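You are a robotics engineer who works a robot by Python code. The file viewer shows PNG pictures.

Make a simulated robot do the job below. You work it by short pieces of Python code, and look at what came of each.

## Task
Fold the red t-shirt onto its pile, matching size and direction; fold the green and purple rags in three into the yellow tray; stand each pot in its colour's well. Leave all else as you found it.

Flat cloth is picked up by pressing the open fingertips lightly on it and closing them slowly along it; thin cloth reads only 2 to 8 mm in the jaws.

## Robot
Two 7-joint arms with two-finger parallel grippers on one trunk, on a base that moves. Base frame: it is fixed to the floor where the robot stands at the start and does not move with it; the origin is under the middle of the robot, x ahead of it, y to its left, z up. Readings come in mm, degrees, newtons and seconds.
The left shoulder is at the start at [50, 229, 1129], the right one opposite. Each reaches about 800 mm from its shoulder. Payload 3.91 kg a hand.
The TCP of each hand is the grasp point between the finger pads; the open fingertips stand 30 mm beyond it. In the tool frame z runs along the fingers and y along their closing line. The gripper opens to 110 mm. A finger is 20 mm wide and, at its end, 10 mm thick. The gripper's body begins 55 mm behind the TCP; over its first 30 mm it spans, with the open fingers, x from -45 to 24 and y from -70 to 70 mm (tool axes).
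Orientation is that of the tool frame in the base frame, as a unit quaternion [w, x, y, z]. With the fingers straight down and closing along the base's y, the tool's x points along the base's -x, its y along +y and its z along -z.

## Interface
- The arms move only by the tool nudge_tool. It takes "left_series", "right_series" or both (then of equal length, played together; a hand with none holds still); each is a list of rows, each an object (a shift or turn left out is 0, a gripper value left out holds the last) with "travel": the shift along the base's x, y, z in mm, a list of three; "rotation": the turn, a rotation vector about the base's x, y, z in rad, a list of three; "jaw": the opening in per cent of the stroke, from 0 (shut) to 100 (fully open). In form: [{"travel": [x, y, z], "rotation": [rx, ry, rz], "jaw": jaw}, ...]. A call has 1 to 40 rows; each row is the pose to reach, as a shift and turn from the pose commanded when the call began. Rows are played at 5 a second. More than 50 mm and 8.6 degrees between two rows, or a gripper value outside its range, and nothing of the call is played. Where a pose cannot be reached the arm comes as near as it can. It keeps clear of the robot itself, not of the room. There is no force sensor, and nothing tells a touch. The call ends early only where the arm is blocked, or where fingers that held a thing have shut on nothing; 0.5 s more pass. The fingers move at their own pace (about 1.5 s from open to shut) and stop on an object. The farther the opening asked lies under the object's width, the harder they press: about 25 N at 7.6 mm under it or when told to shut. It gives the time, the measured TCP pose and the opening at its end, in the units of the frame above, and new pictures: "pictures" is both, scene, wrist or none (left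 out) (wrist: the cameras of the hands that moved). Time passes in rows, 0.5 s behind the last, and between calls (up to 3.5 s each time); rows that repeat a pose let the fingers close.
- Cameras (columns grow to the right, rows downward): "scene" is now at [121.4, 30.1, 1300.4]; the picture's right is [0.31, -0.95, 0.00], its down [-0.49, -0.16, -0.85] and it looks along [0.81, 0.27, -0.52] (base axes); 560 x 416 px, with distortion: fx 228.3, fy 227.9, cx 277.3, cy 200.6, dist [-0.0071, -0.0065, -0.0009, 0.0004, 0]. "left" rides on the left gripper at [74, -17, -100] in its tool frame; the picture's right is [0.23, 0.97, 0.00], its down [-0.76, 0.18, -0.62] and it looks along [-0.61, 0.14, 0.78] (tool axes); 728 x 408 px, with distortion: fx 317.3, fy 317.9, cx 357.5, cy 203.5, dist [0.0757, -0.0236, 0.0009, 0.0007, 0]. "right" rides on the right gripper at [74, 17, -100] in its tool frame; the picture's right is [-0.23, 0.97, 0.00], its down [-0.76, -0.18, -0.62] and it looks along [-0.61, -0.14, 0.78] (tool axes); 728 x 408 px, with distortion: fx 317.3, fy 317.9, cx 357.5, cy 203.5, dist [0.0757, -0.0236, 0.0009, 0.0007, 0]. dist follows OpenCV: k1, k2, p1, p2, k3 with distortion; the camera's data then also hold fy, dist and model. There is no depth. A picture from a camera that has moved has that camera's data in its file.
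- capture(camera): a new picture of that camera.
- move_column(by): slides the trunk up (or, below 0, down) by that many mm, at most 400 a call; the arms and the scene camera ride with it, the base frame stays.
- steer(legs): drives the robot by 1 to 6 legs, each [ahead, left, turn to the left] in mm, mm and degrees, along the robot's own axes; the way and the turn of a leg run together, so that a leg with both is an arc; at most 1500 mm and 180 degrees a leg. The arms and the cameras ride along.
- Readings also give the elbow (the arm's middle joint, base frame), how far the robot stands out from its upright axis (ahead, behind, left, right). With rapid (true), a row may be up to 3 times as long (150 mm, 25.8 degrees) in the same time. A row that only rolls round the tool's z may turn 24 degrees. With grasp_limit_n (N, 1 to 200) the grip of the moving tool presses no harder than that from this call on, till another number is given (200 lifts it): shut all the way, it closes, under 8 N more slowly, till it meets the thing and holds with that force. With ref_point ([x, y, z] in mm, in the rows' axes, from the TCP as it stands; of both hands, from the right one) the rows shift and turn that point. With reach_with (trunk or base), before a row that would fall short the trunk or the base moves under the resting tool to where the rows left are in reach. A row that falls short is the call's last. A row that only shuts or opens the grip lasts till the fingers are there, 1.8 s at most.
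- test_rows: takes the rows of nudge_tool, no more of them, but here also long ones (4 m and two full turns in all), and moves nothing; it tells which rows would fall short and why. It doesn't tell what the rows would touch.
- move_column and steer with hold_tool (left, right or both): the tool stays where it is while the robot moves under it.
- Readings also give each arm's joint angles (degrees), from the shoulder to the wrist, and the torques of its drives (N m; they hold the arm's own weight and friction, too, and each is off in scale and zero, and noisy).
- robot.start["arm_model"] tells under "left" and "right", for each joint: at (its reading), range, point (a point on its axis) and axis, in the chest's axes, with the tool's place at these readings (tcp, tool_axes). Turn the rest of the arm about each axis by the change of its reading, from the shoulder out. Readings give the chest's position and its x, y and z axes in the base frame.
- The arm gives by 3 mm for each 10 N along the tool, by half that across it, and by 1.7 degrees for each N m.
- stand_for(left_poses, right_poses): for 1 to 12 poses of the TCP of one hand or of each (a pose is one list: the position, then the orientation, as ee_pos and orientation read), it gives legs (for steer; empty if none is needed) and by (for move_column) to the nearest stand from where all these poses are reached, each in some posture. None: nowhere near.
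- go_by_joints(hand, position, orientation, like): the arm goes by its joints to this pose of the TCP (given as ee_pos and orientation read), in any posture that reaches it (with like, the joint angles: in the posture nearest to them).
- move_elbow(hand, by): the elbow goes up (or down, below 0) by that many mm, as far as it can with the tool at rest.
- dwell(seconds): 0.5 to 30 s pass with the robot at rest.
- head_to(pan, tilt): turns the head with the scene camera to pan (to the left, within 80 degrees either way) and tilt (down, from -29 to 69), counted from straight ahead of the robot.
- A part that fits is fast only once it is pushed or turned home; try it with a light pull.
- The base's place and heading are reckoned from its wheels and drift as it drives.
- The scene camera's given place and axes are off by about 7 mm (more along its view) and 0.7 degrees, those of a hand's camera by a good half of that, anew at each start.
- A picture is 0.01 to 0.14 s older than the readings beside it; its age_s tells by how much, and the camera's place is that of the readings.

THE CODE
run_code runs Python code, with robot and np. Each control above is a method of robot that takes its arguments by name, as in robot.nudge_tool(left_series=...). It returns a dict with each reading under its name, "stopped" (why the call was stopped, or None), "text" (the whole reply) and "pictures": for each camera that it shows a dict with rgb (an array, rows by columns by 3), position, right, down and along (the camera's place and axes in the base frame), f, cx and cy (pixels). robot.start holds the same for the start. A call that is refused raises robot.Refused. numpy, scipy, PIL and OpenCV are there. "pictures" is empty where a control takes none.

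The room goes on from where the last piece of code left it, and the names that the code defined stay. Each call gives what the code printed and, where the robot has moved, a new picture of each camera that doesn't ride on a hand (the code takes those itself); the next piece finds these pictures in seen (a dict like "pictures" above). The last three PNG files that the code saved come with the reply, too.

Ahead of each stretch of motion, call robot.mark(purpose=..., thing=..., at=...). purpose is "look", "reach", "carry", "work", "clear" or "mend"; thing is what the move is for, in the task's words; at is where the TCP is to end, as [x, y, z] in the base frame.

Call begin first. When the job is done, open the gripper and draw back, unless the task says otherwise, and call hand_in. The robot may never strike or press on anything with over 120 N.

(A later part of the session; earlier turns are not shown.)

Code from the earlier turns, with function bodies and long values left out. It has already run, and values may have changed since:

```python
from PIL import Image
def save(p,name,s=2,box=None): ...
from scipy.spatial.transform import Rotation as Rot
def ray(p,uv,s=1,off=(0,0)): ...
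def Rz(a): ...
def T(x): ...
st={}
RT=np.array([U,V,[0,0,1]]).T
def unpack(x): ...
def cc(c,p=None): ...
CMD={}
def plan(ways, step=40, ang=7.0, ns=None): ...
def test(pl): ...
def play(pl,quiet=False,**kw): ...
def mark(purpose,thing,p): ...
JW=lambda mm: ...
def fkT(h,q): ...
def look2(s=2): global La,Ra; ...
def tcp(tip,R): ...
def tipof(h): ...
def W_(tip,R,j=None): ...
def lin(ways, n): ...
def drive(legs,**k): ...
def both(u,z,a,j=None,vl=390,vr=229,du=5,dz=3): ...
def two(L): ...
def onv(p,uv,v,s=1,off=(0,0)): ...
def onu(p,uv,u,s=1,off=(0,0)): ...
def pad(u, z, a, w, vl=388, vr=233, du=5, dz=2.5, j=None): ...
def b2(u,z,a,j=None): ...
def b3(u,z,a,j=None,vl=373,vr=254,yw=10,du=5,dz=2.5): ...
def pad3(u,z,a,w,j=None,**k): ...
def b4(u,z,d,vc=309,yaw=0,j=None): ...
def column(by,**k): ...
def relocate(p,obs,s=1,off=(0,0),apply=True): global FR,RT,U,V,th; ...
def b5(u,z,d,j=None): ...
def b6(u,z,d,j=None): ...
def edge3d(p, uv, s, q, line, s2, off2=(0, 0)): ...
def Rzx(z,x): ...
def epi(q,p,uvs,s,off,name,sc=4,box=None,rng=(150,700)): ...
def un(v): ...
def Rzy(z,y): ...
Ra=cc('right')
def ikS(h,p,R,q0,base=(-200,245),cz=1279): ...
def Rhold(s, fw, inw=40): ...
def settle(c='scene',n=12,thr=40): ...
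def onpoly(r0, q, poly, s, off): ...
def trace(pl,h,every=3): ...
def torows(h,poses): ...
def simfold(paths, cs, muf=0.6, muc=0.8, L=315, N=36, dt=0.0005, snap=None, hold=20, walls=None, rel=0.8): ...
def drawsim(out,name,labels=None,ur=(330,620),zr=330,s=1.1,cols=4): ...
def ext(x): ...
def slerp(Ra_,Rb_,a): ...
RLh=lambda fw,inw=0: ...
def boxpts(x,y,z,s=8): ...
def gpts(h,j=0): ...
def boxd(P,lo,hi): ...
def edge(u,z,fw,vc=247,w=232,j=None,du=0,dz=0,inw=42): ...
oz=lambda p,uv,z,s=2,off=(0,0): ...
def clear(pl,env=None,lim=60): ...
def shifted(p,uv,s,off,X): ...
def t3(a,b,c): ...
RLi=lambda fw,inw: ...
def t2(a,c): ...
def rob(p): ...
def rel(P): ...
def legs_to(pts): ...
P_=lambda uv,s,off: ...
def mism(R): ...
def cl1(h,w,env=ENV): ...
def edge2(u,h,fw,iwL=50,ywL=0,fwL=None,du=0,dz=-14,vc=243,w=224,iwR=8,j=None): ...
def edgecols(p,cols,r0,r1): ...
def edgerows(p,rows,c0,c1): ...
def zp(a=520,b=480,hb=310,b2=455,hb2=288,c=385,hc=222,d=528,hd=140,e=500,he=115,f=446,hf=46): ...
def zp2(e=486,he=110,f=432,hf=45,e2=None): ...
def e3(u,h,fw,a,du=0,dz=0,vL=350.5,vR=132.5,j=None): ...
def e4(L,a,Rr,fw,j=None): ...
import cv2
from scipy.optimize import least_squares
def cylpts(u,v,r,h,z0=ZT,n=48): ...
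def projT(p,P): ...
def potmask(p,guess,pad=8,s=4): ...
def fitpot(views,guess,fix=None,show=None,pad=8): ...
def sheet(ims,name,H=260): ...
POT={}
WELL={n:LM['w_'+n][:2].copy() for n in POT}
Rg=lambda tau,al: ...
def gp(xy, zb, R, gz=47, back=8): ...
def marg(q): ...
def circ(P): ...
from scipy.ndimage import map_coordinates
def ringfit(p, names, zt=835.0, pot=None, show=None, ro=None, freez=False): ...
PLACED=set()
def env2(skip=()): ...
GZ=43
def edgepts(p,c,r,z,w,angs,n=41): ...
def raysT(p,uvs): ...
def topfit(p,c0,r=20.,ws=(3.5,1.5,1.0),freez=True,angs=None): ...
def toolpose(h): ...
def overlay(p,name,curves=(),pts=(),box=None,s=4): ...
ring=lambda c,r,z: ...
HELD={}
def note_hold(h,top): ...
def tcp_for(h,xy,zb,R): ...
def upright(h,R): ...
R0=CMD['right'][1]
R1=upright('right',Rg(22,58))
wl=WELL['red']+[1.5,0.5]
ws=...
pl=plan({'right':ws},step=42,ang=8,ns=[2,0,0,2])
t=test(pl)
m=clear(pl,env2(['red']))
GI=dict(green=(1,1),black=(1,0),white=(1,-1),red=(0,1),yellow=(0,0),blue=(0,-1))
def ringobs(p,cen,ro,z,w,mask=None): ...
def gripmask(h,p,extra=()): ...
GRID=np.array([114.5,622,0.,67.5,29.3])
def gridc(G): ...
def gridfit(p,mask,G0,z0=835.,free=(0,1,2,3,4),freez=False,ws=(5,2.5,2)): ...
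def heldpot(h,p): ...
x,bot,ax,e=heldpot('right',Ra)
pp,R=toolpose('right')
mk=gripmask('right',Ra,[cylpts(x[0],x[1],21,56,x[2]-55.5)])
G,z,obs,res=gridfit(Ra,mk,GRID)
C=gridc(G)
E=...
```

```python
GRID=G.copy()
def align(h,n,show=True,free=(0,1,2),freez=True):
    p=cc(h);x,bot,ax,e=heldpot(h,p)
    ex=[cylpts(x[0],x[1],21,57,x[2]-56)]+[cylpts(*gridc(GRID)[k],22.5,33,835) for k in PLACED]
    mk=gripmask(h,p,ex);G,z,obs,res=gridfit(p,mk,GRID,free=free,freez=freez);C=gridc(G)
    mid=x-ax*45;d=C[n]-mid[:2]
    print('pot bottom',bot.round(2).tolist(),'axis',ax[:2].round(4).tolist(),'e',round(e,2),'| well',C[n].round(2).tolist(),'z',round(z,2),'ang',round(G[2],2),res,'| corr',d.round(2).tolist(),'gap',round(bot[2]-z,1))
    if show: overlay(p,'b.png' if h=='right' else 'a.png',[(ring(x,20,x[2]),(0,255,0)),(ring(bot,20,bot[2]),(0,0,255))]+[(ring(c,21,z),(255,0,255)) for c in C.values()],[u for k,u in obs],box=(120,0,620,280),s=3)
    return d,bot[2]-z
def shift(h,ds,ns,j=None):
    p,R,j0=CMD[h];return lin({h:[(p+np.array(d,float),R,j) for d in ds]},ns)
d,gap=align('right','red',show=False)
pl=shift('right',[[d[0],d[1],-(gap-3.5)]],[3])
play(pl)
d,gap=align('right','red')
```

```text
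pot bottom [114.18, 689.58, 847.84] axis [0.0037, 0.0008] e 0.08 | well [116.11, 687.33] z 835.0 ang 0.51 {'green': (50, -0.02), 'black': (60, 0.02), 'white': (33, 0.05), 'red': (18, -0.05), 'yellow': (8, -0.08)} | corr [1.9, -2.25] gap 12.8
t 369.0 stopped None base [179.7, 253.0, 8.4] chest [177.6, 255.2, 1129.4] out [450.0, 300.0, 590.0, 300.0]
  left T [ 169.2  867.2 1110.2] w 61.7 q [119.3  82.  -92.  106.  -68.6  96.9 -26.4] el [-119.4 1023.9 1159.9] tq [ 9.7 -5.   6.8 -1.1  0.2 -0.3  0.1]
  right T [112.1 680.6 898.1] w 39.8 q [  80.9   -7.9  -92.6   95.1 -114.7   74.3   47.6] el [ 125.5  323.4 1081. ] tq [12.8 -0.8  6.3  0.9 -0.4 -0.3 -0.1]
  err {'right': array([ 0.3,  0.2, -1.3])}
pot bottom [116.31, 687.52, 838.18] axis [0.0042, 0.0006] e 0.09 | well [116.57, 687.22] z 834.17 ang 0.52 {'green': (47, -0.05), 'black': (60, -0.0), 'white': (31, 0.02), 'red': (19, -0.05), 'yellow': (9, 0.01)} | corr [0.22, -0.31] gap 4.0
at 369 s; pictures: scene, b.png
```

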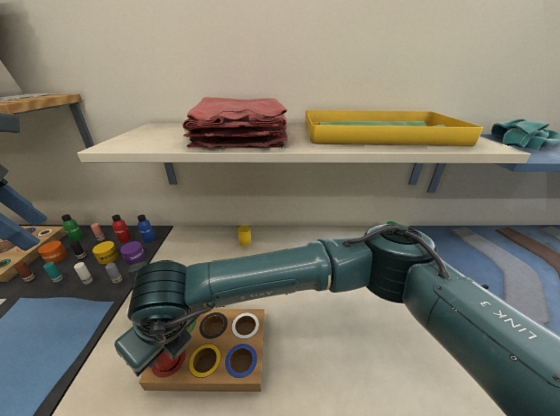

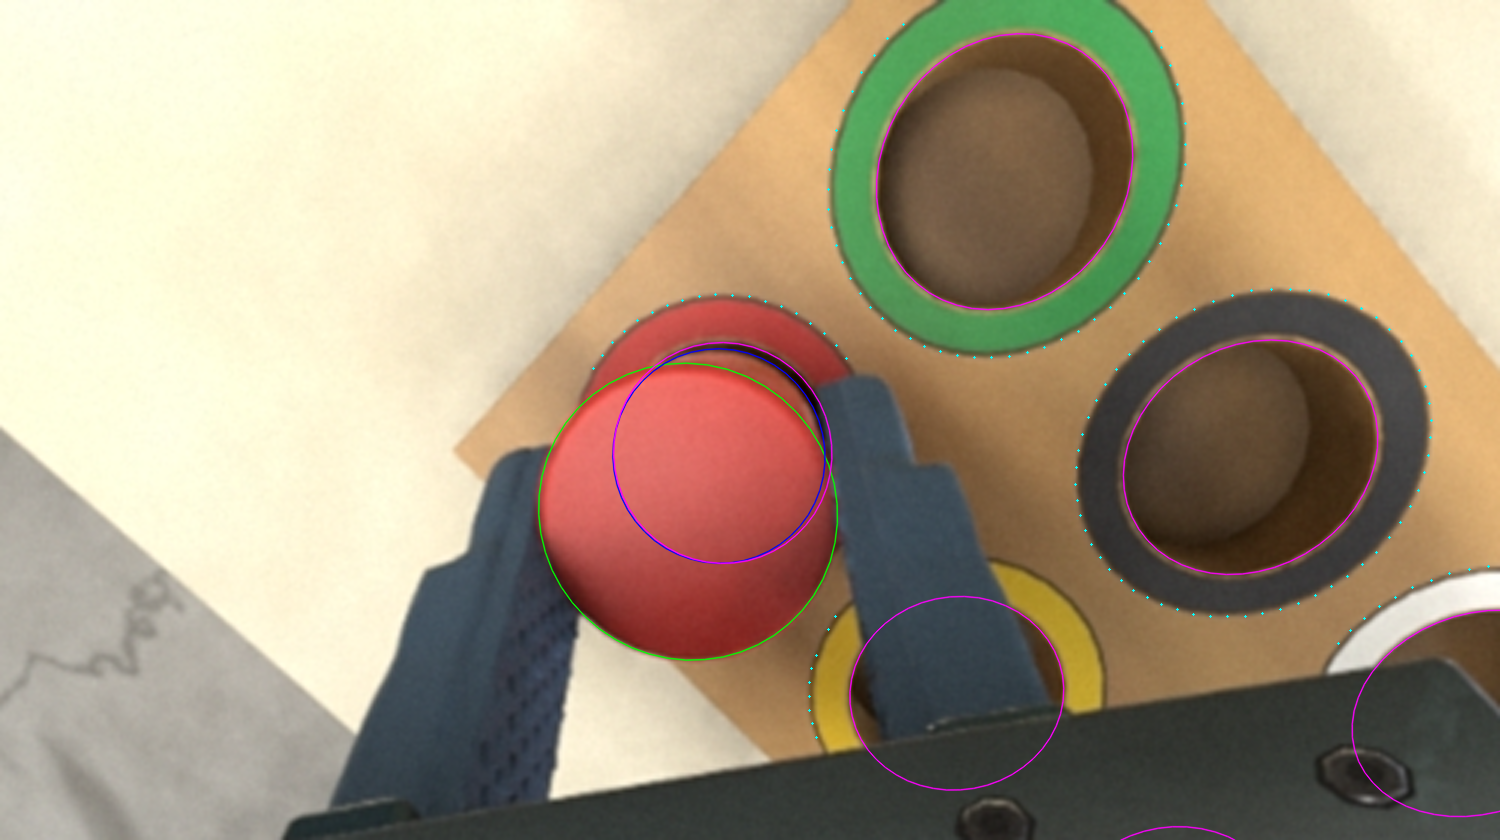

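```python
p=cc('right');C=gridc(GRID)
best=[]
for n in('green','black'):
    cam=T(p['position']);a0=np.degrees(np.arctan2(*(C[n]-cam[:2])[::-1]))
    E=edgepts(p,C[n]+[0.4,0],21,810,2.5,np.arange(a0-50,a0+51,8));o,D=raysT(p,E)
    sl=least_squares(lambda y:np.linalg.norm((o+D*((y[0]-o[2])/D[:,2])[:,None])[:,:2]-C[n]-[0.4,-0.1],axis=1)-21,[810.],loss='cauchy',f_scale=0.3);print(n,sl.x,len(E))
pl=shift('right',[[d[0],d[1],-(gap+4)],[d[0],d[1],-(gap+22)]],[3,3])
play(pl)
d2,gap2=align('right','red')
```

```text
green [811.] 13
black [810.8] 13
t 370.5 stopped None base [179.7, 253.0, 8.4] chest [177.5, 255.2, 1129.5] out [450.0, 300.0, 590.0, 300.0]
  left T [ 169.2  867.2 1110.3] w 61.7 q [119.3  81.9 -92.  106.  -68.6  96.9 -26.4] el [-119.4 1023.9 1159.9] tq [ 9.4 -5.1  6.7 -1.   0.1 -0.4  0. ]
  right T [113.  680.1 872.9] w 39.8 q [  78.6   -7.8  -95.2   94.1 -117.2   71.9   47.6] el [ 122.5  324.1 1068.1] tq [12.8 -1.6  6.   1.5 -0.4 -0.2 -0.1]
  err {'right': array([ 0.9, -0. , -0.4])}
pot bottom [118.08, 687.39, 815.65] axis [0.0046, -0.0013] e 0.16 | well [116.61, 687.58] z 833.4 ang 0.49 {'green': (42, -0.06), 'black': (55, -0.03), 'white': (29, 0.01), 'red': (20, -0.02), 'yellow': (8, -0.03)} | corr [-1.53, 0.21] gap -17.7
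at 371 s; pictures: scene, b.png
```

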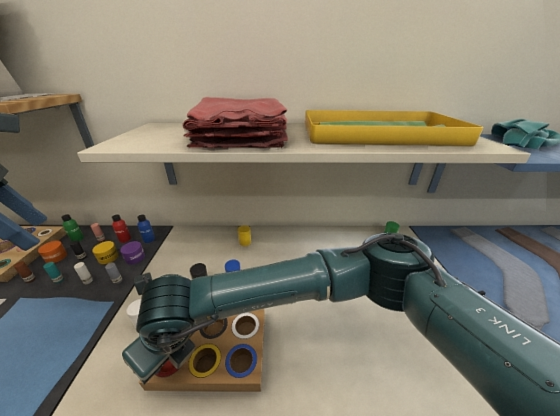

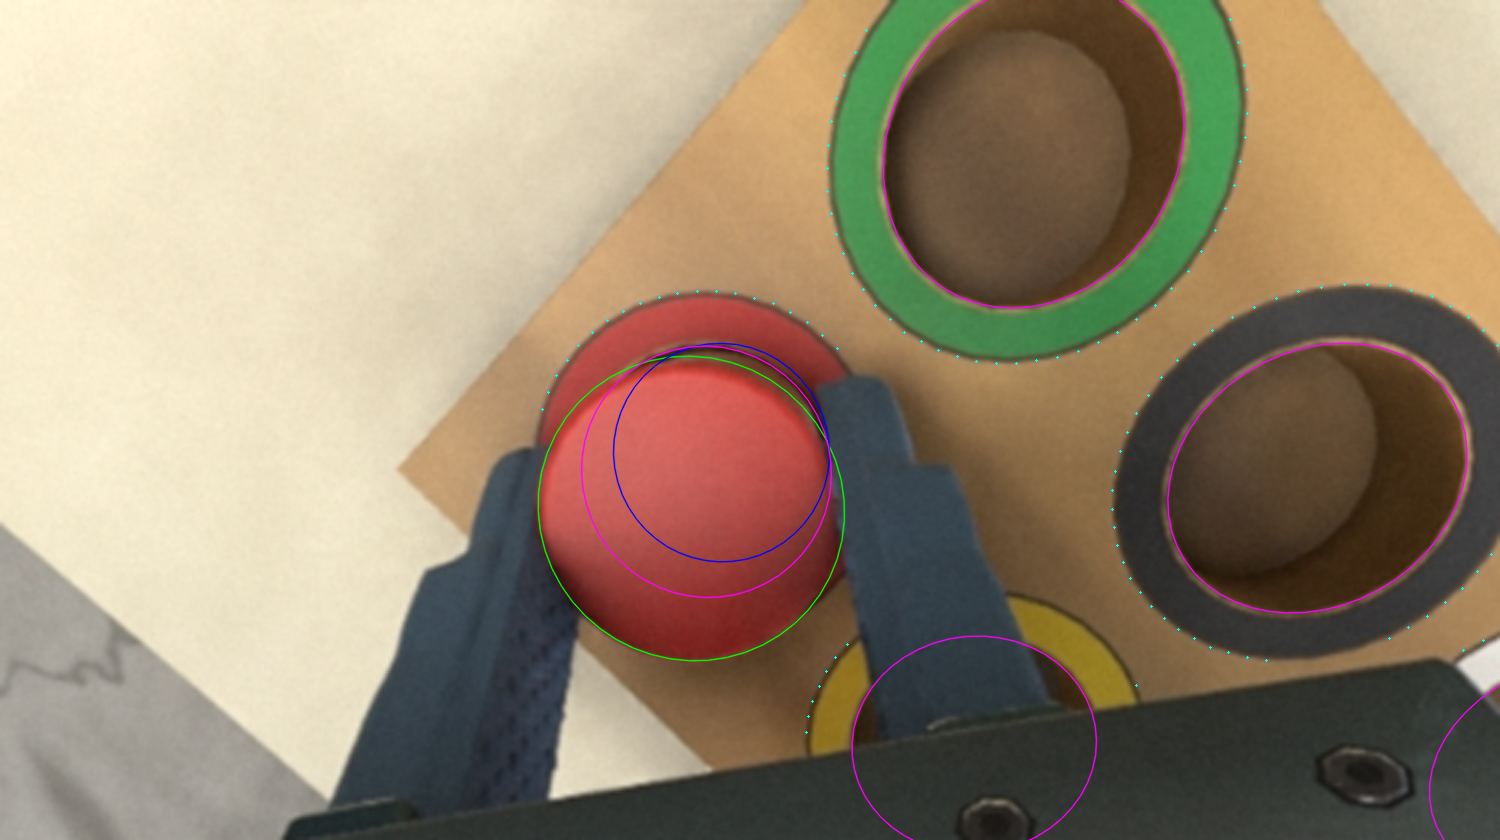

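```python
p0,R0,_=CMD['right']
pl=lin({'right':[(p0+[0,0,-2],R0,None),(p0+[0,0,-2],R0,JW(52))]},[1,1])
mark('clear','red pot',p0+[0,-10,60])
play(pl,quiet=True);PLACED.add('red')
R=Rg(42,-15);g=gp(POT['green'],801,R,GZ)
ws=[(p0+[-3,-8,42],R0,JW(54)),([190,450,965],slerp(R0,R,0.45),JW(60)),([350,165,935],R,JW(60)),(g-R[:,2]*42+[0,0,2],R,JW(60)),(g,R,JW(56))]
pl=plan({'right':ws},step=42,ang=8,ns=[2,0,0,0,3])
t=test(pl);m=clear(pl,env2(['green','red']));trace(pl,'right',4)
if 'every row' in t['text'] and m>=15:
    mark('reach','green pot',g)
    pl1={'right':pl['right'][:-3]};pl2={'right':pl['right'][-3:]}
    play(pl1)
    Ra=cc('right');save(Ra,'b.png',2);La=cc('left');save(La,'a.png',4,(400,0,640,130))
    sh=[];print(fitpot([Ra],POT['green'],fix={2:20,3:55.5},show=sh))
```

```text
24 rows: every row is in reach
right {'shelf': (34, 19), 'table': (53, 24), 'block': (58, 1)}
4 [  85.   -1.  -89.  106. -116.   81.   59.] 0.0 el [ 133.  287. 1102.] wr [  65.  580. 1111.]
8 [  87.   25.  -87.  124. -120.   85.   68.] 0.0 el [ 113.  148. 1115.] wr [  89.  447. 1129.]
12 [  85.   50.  -88.  126. -127.   79.   68.] 0.0 el [  37.   36. 1112.] wr [ 130.  322. 1114.]
16 [  81.   61.  -88.  109. -133.   68.   67.] 0.0 el [ -10.    0. 1105.] wr [ 203.  211. 1085.]
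20 [  79.   45.  -87.   68. -127.   52.   51.] 0.0 el [  52.   55. 1087.] wr [ 333.  153. 1046.]
24 [  76.   32.  -86.   40. -119.   42.   36.] 0.0 el [  90.  115. 1063.] wr [ 383.  139. 1002.]
t 376.0 stopped None base [179.7, 253.0, 8.4] chest [177.5, 255.2, 1129.8] out [740.0, 300.0, 590.0, 470.0]
  left T [ 169.2  867.1 1110.5] w 61.7 q [119.3  82.  -92.  106.  -68.6  96.9 -26.4] el [-119.4 1023.9 1159.9] tq [ 8.7 -4.8  6.6 -1.1  0.2 -0.4  0. ]
  right T [479.2 113.3 892.4] w 60.7 q [  79.2   40.5  -88.8   58.  -123.2   47.8   46.1] el [  68.8   75.3 1084.1] tq [17.5  1.9  4.6  0.6 -0.5 -0.5 -0.1]
  err {'right': array([ 0.3, -0.1, -1.2])}
(array([521. , 101. ,  20. ,  55.5]), np.float64(1.236307827439757))
at 376 s; pictures: scene, b.png, a.png
```

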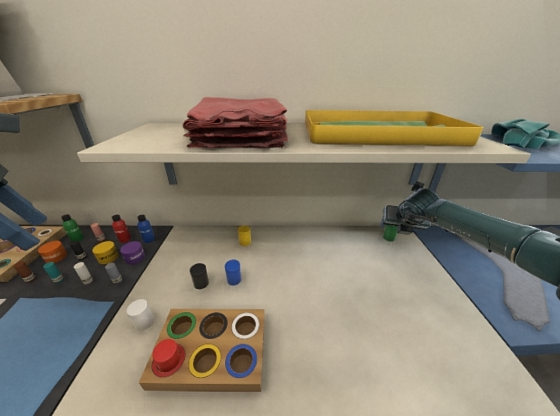

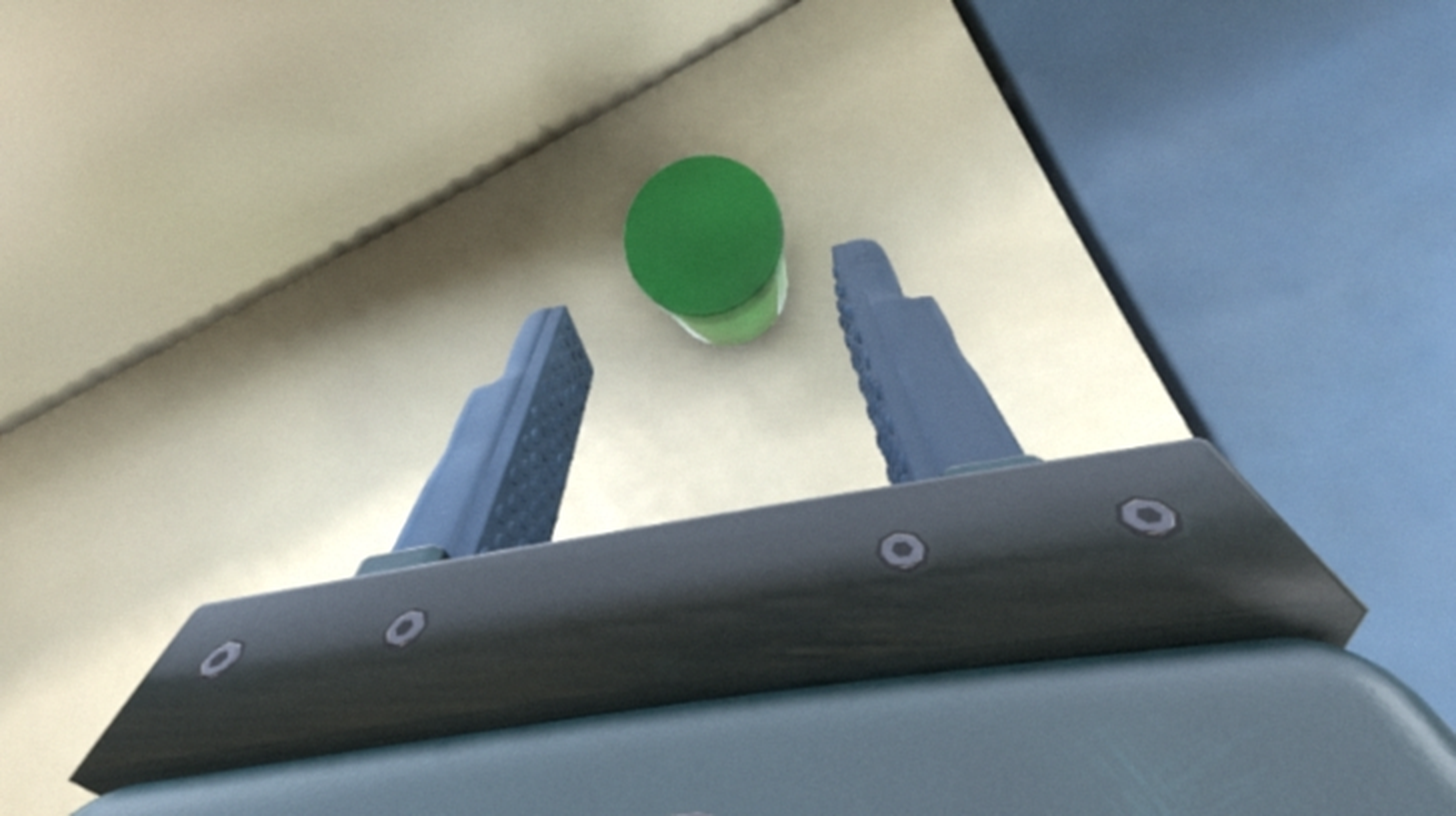

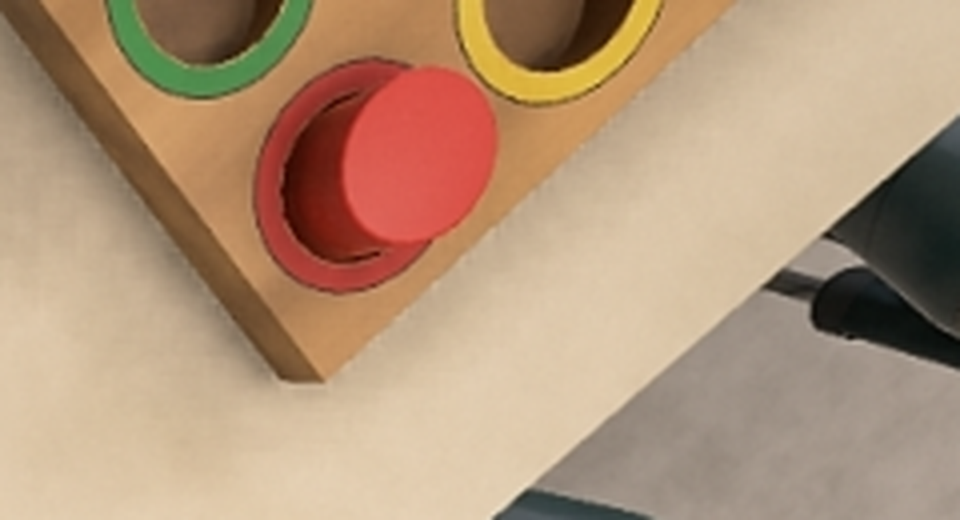

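```python
print('red top in well',topfit(La,[116,690,866],ws=(4,2,1.5))[0].round(1))
x,E,e=topfit(Ra,[521,101,857]);print(x.round(2),e)
g=gp(x[:2],x[2]-57,R,GZ)
pl=plan({'right':[(g,R,JW(54))]},step=15);t=test(pl);pl['right']+=[(g,R,0)]
if 'every row' in t['text'] and abs(x[2]-857)<6:
    play(pl,grasp_limit_n=15)
    Ra=cc('right');x,E,e=topfit(Ra,x);print(x.round(2),e);note_hold('right',x);HELD['right']['dz']=55.;print(HELD)
    overlay(Ra,'b.png',[(ring(x,20,x[2]),(0,255,0)),(ring(x,20,x[2]-55),(0,0,255))],E,box=(280,110,430,270),s=6)
```

```text
red top in well [114.  686.3 861.2]
[518.6 101.  861.2] 0.07229023739175133
3 rows: every row is in reach
t 378.3 stopped None base [179.7, 253.0, 8.4] chest [177.5, 255.2, 1129.7] out [760.0, 300.0, 590.0, 430.0]
  left T [ 169.1  867.2 1110.3] w 61.7 q [119.3  82.  -92.  106.  -68.6  96.9 -26.4] el [-119.4 1023.9 1159.9] tq [ 9.6 -5.1  6.9 -1.1  0.1 -0.4  0. ]
  right T [505.6 104.8 863. ] w 39.8 q [  76.4   32.4  -87.5   41.1 -118.4   41.3   36.9] el [  89.6  112.8 1067. ] tq [18.4  1.1  3.4  0.7 -0.4 -0.5 -0.1]
  err {'right': array([ 1.2,  0. , -0.5])}
[520.9 100.5 861. ] 0.07488073103809612
{'right': {'top': array([10.4,  0.2, 12.1]), 'ax': array([ 0.7,  0. , -0.7]), 'dz': 55.0}}
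at 378 s; pictures: scene, b.png
```

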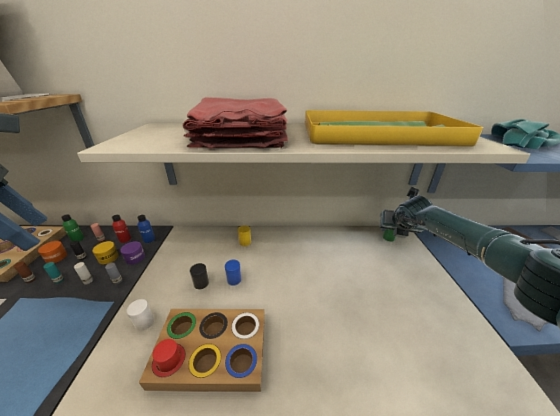

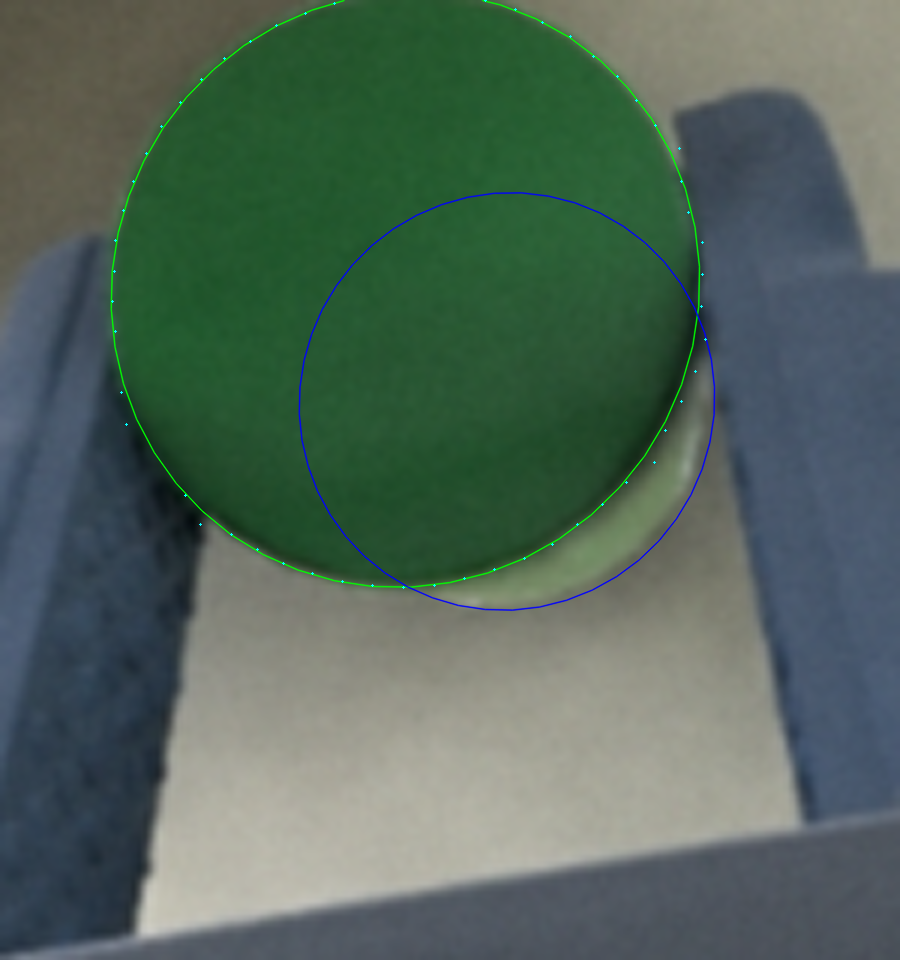

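```python
WELL={n:c.copy() for n,c in gridc(GRID).items()}
R0=CMD['right'][1];R1=upright('right',Rg(42,58));wl=WELL['green']
Rm=upright('right',Rg(42,22))
ws=[(tcp_for('right',(500,108),828,R0),R0,None),(tcp_for('right',(350,190),860,R0),R0,None),(tcp_for('right',(225,440),882,Rm),Rm,None),(tcp_for('right',wl+[0,-28],866,R1),R1,None),(tcp_for('right',wl,844,R1),R1,None)]
pl=plan({'right':ws},step=42,ang=8,ns=[2,0,0,0,2])
t=test(pl);m=clear(pl,env2(['green']));trace(pl,'right',4)
if 'every row' in t['text'] and m>=10:
    mark('carry','green pot',tcp_for('right',wl,811,R1))
    play(pl)
    La=cc('left');save(La,'a.png',4,(400,0,640,130))
    d,gap=align('right','green')
```

```text
22 rows: every row is in reach
right {'shelf': (49, 5), 'block': (59, 22), 'red': (36, 22)}
4 [  79.   48.  -89.   77. -130.   54.   58.] 0.0 el [  41.   43. 1088.] wr [ 310.  168. 1041.]
8 [  79.   58.  -89.  113. -139.   69.   75.] 0.0 el [  -0.    8. 1096.] wr [ 187.  241. 1063.]
12 [  80.   48.  -90.  129. -141.   75.   75.] 0.0 el [  41.   43. 1091.] wr [ 110.  335. 1077.]
16 [  81.   26.  -92.  124. -139.   72.   70.] 0.0 el [ 106.  141. 1082.] wr [  87.  441. 1078.]
20 [  81.    8.  -93.  106. -131.   57.   50.] 0.0 el [ 130.  239. 1078.] wr [ 107.  539. 1064.]
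22 [  78.    2.  -95.   99. -134.   56.   50.] 0.0 el [ 128.  268. 1064.] wr [ 107.  567. 1042.]
t 383.2 stopped None base [179.7, 253.0, 8.4] chest [177.6, 255.2, 1129.9] out [450.0, 300.0, 590.0, 300.0]
  left T [ 169.3  867.1 1110.7] w 61.7 q [119.3  81.9 -91.9 106.  -68.6  96.9 -26.4] el [-118.5 1024.  1159.8] tq [ 8.8 -4.5  6.4 -0.8  0.1 -0.5 -0. ]
  right T [175.7 674.2 900.1] w 39.8 q [  78.9    2.6  -95.9   99.5 -133.6   55.3   51.1] el [ 129.1  267.4 1067.9] tq [13.7 -0.7  6.6  1.3 -0.7 -0.3 -0.1]
  err {'right': array([ 0.9, -0.4, -0.9])}
pot bottom [183.89, 687.72, 842.64] axis [-0.0003, 0.0008] e 0.08 | well [183.53, 688.57] z 835.49 ang 0.6 {'green': (17, -0.0), 'black': (5, -0.0), 'red': (7, 0.04)} | corr [-0.36, 0.84] gap 7.1
at 383 s; pictures: scene, a.png, b.png
```

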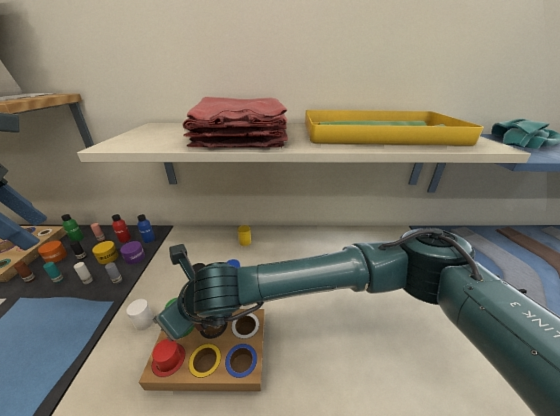

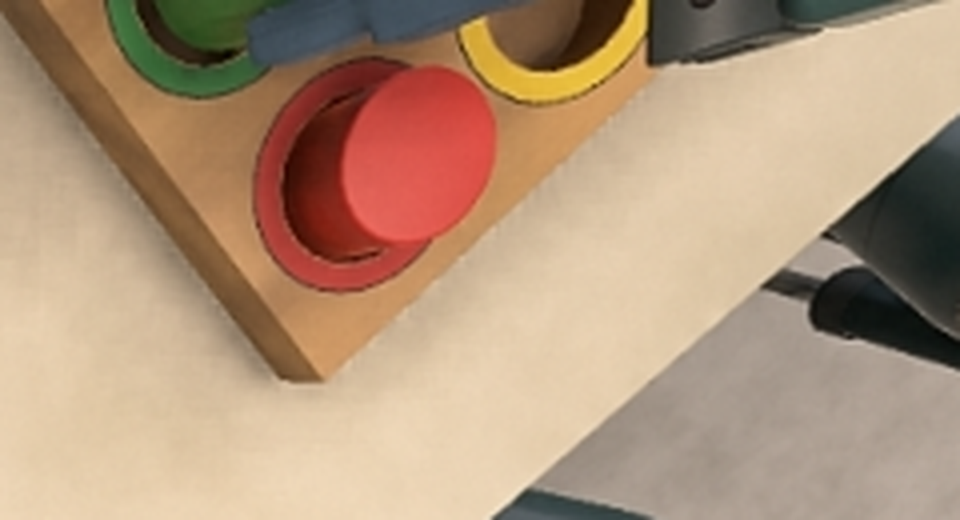

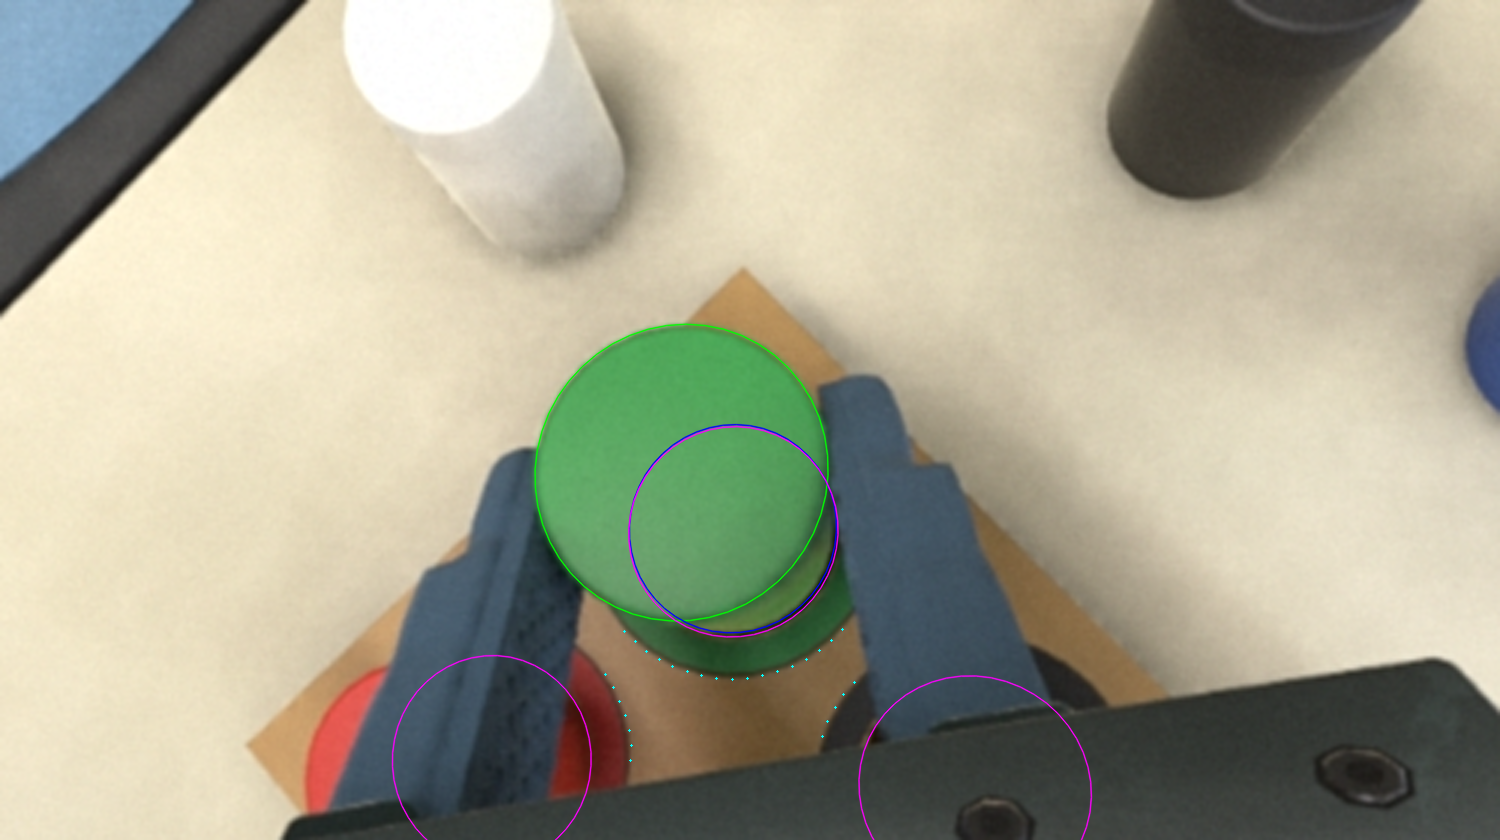

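```python
d=np.array([-0.3,0.65])
pl=shift('right',[[d[0],d[1],-(gap-2.5)],[d[0],d[1],-(gap+4)],[d[0],d[1],-(gap+22)]],[1,2,3])
top0=HELD['right']['top'].copy()
play(pl)
d2,gap2=align('right','green');La=cc('left');save(La,'a.png',4,(400,0,640,130))
```

```text
t 384.6 stopped None base [179.7, 253.0, 8.4] chest [177.6, 255.3, 1129.8] out [450.0, 300.0, 590.0, 300.0]
  left T [ 169.2  867.3 1110.2] w 61.7 q [119.3  82.  -92.  106.  -68.6  96.9 -26.4] el [-119.5 1024.  1160.1] tq [ 9.4 -5.1  6.9 -1.   0.2 -0.3  0. ]
  right T [175.7 675.1 871. ] w 39.8 q [  75.5    2.2  -97.9   97.4 -137.4   53.3   51.4] el [ 124.1  269.  1050. ] tq [13.9 -2.   6.2  1.8 -0.6 -0.5 -0.1]
  err {'right': array([ 1.2, -0.1, -0.8])}
pot bottom [184.22, 688.42, 813.42] axis [-0.0003, 0.0008] e 0.09 | well [184.71, 688.4] z 836.9 ang 0.06 {'green': (16, 0.01), 'black': (2, -0.0)} | corr [0.5, -0.02] gap -23.5
at 385 s; pictures: scene, b.png, a.png
```

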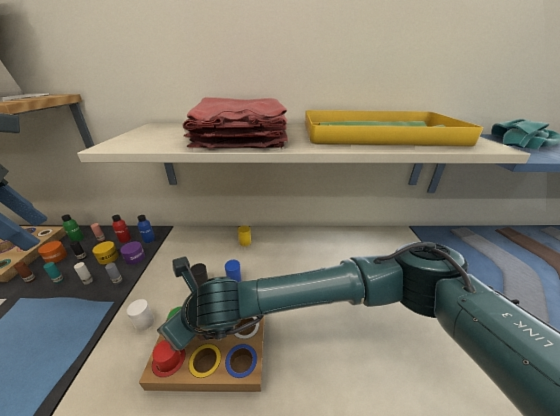

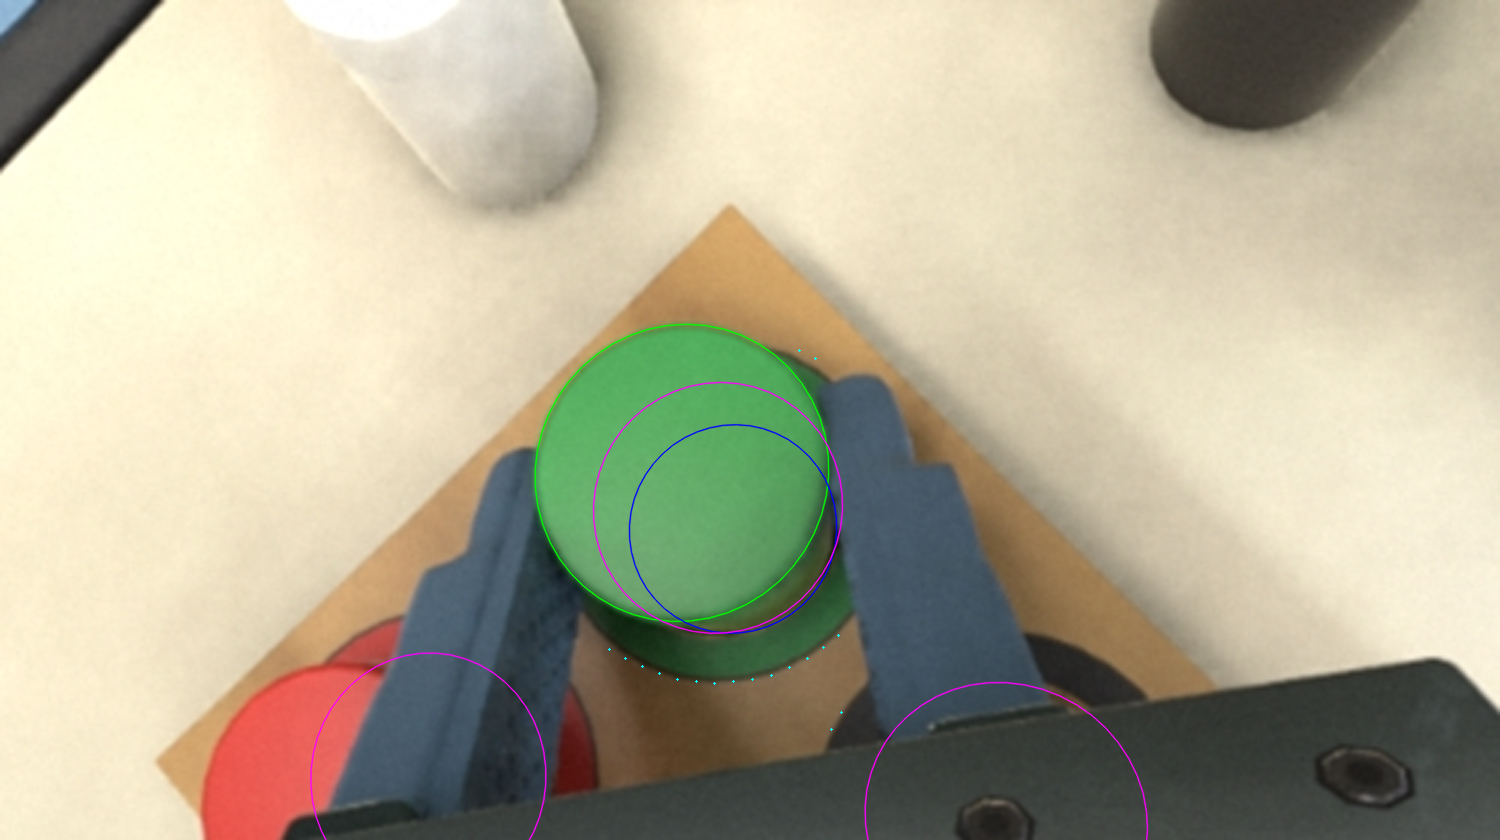

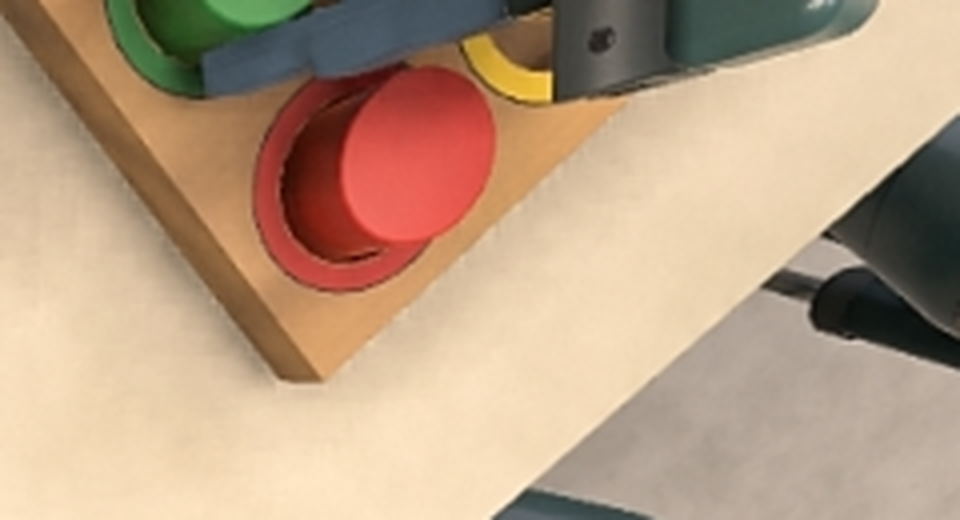

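```python
xw,E,e=topfit(La,[209,793,856.5],ws=(4,2,1.5),freez=False);print('white',xw.round(1),e)
p0,R0,_=CMD['right']
pl=lin({'right':[(p0+[0,0,-2],R0,None),(p0+[0,0,-2],R0,JW(47))]},[1,1])
mark('clear','green pot',p0+[0,-10,50])
play(pl,quiet=True);PLACED.add('green')
RR=Rg(24,32);gR=gp(POT['blue'],802,RR,GZ)
RL=Rg(20,-55);gL=gp(xw[:2],801,RL,GZ)
pL=CMD['left'][0]
ways={'right':[(p0+[0,-2,38],R0,JW(48)),([245,622,925],slerp(R0,RR,0.6),JW(58)),(gR-RR[:,2]*36+[0,0,2],RR,JW(58)),(gR,RR,JW(55))],
      'left':[(pL+(gL-pL)*0.15,RL,JW(60)),(pL+(gL-pL)*0.5,RL,JW(60)),(gL-RL[:,2]*40+[0,0,4],RL,JW(58)),(gL,RL,JW(55))]}
pl=plan(ways,step=36,ang=7,ns=[2,0,0,3])
t=test(pl);m=clear(pl,env2(['green','blue','white']));trace(pl,'right',3)
def handgap(pl):
    from scipy.spatial import cKDTree
    return min(cKDTree(gpts('left',a[2])@a[1].T+a[0]).query(gpts('right',b[2])@b[1].T+b[0])[0].min() for a,b in zip(pl['left'],pl['right']))
print('hands',handgap(pl))
if 'every row' in t['text'] and m>=5 and handgap(pl)>40:
    mark('reach','blue pot and white pot',gR)
    play(pl);look2()
    print(topfit(Ra,[*POT['blue'][:2],858])[0].round(1),topfit(La,[*xw[:2],857])[0].round(1))
```

```text
white [207.2 790.4 856.5] 0.06746286291462411
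11 rows: every row is in reach
right {'shelf': (32, 8), 'block': (52, 1), 'red': (21, 1), 'black': (34, 11)}
left {'block': (47, 11), 'bottles': (51, 11)}
3 [  81.    3.  -93.   99. -128.   61.   52.] 0.0 el [ 131.  267. 1081.] wr [ 117.  567. 1066.]
6 [  84.    4.  -90.   85. -116.   67.   46.] 0.0 el [ 133.  258. 1097.] wr [ 202.  550. 1087.]
9 [  82.    0.  -91.   69. -113.   67.   41.] 0.0 el [ 131.  281. 1086.] wr [ 255.  554. 1063.]
11 [  80.   -2.  -92.   64. -114.   65.   40.] 0.0 el [ 128.  294. 1073.] wr [ 261.  561. 1039.]
hands 97.08273772536717
!! time: 388.2
left_ee_pos: [557.3, 622.1, 885.0]
left_orientation: [0.089, 0.903, -0.388, 0.158]
left_width: 55.6
left_joint angles: [94.6, 74.9, -107.7, 111.0, -83.6, 58.5, -22.6]
left_joint torques: [11.94, 0.19, 7.13, 0.2, 0.16, -0.41, 0.06]
left_elbow: [248.1, 795.1, 1129.9]
right_ee_pos: [708.0, 445.6, 865.7]
right_orientation: [-0.071, 0.918, 0.338, 0.194]
right_width: 55.1
right_joint angles: [80.2, -2.0, -92.5, 64.9, -113.1, 64.8, 39.7]
right_joint torques: [16.89, -0.62, 5.39, 1.19, -0.21, -0.2, -0.14]
right_elbow: [557.9, 111.0, 1074.0]
left joints allow a turn about the tool's z of: [150.0, -190.0]
right joints allow a turn about the tool's z of: [160.0, -210.0]
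trunk travel left (down, up): [-351.0, 152.0]
robot x, y, heading: [180.0, 253.0, 8.4]
stands out: [600.0, 300.0, 590.0, 300.0]
chest position: [178.0, 255.2, 1128.2]
chest axes: [[0.989, 0.148, -0.0004], [-0.148, 0.989, -0.0001], [0.0004, 0.0001, 1.0]]
head pan, tilt: [0.1, 30.0]
stopped in row 11 (left hand): the arm was blocked; the commanded pose is now the measured one
t 388.2 stopped stopped in row 11 (left hand): the arm was blocked; the commanded pose is now the measured one base [180.0, 253.0, 8.4] chest [178.0, 255.2, 1128.2] out [600.0, 300.0, 590.0, 300.0]
  left T [205.5 797.1 885. ] w 55.6 q [  94.6   74.9 -107.7  111.   -83.6   58.5  -22.6] el [ -74.3 1014.4 1129.9] tq [11.9  0.2  7.1  0.2  0.2 -0.4  0.1]
  right T [328.1 600.  865.7] w 55.1 q [  80.2   -2.   -92.5   64.9 -113.1   64.8   39.7] el [ 129.6  291.6 1074. ] tq [16.9 -0.6  5.4  1.2 -0.2 -0.2 -0.1]
  err {'right': array([ 1.5, -2.3,  0.6]), 'left': array([ 2.6,  0.4, 20.3])}
[336.1 604.9 858.9] [202.3 790.  839.4]
at 388 s; pictures: scene, a.png, b.png
```

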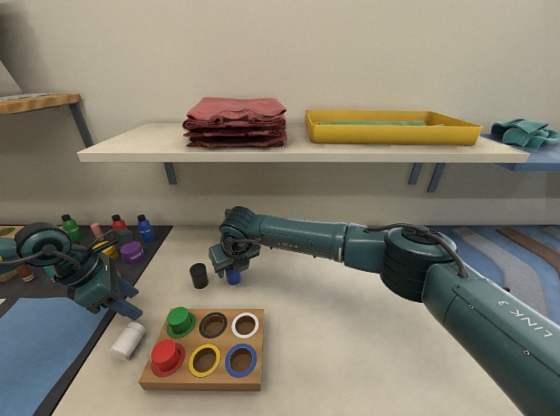

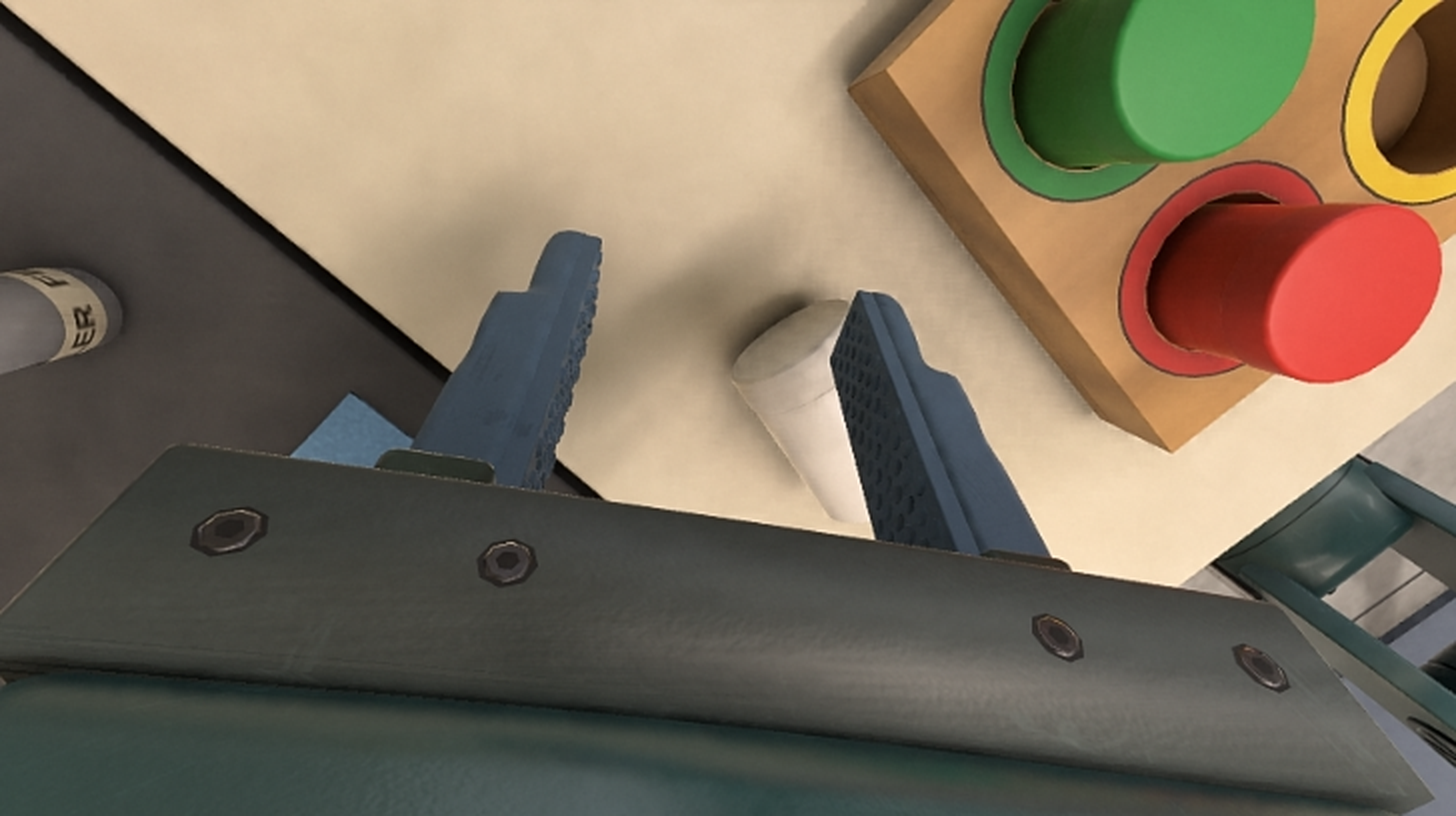

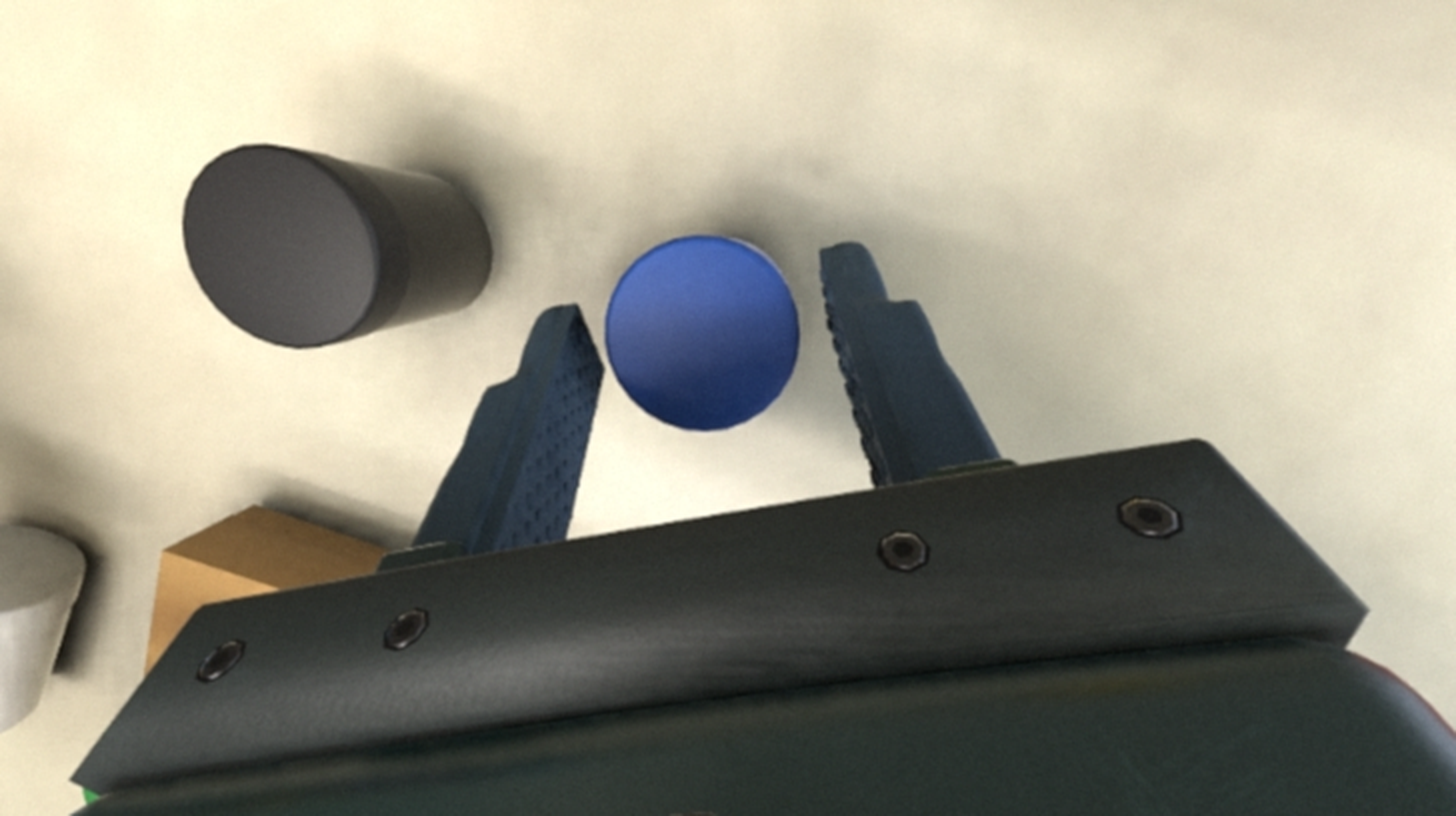

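```python
S0=seen['scene'];La0=La
S=cc('scene');look2()
print('moved?',np.abs(La['rgb'].astype(int)-La0['rgb'].astype(int))[140:270,360:440].mean(),np.abs(La['rgb'].astype(int)-La0['rgb'].astype(int))[20:120,150:330].mean())
save(S,'s.png',8,(80,270,220,400));save(La,'a.png',7,(330,120,490,290));save(Ra,'b.png',6,(0,230,150,408))
print(toolpose('left'),CMD['left'][1].round(3),RL.round(3))
```

```text
moved? 3.9801602564102563 1.3432777777777778
(array([205.5, 797.1, 885. ]), array([[ 0.5, -0.8,  0.2],
       [-0.8, -0.6, -0.3],
       [ 0.4,  0. , -0.9]])) [[ 0.4 -0.9  0.1]
 [-0.8 -0.4 -0.3]
 [ 0.4  0.  -0.9]] [[ 0.5 -0.8  0.2]
 [-0.8 -0.6 -0.3]
 [ 0.3 -0.  -0.9]]
at 388 s; pictures: s.png, a.png, b.png
```

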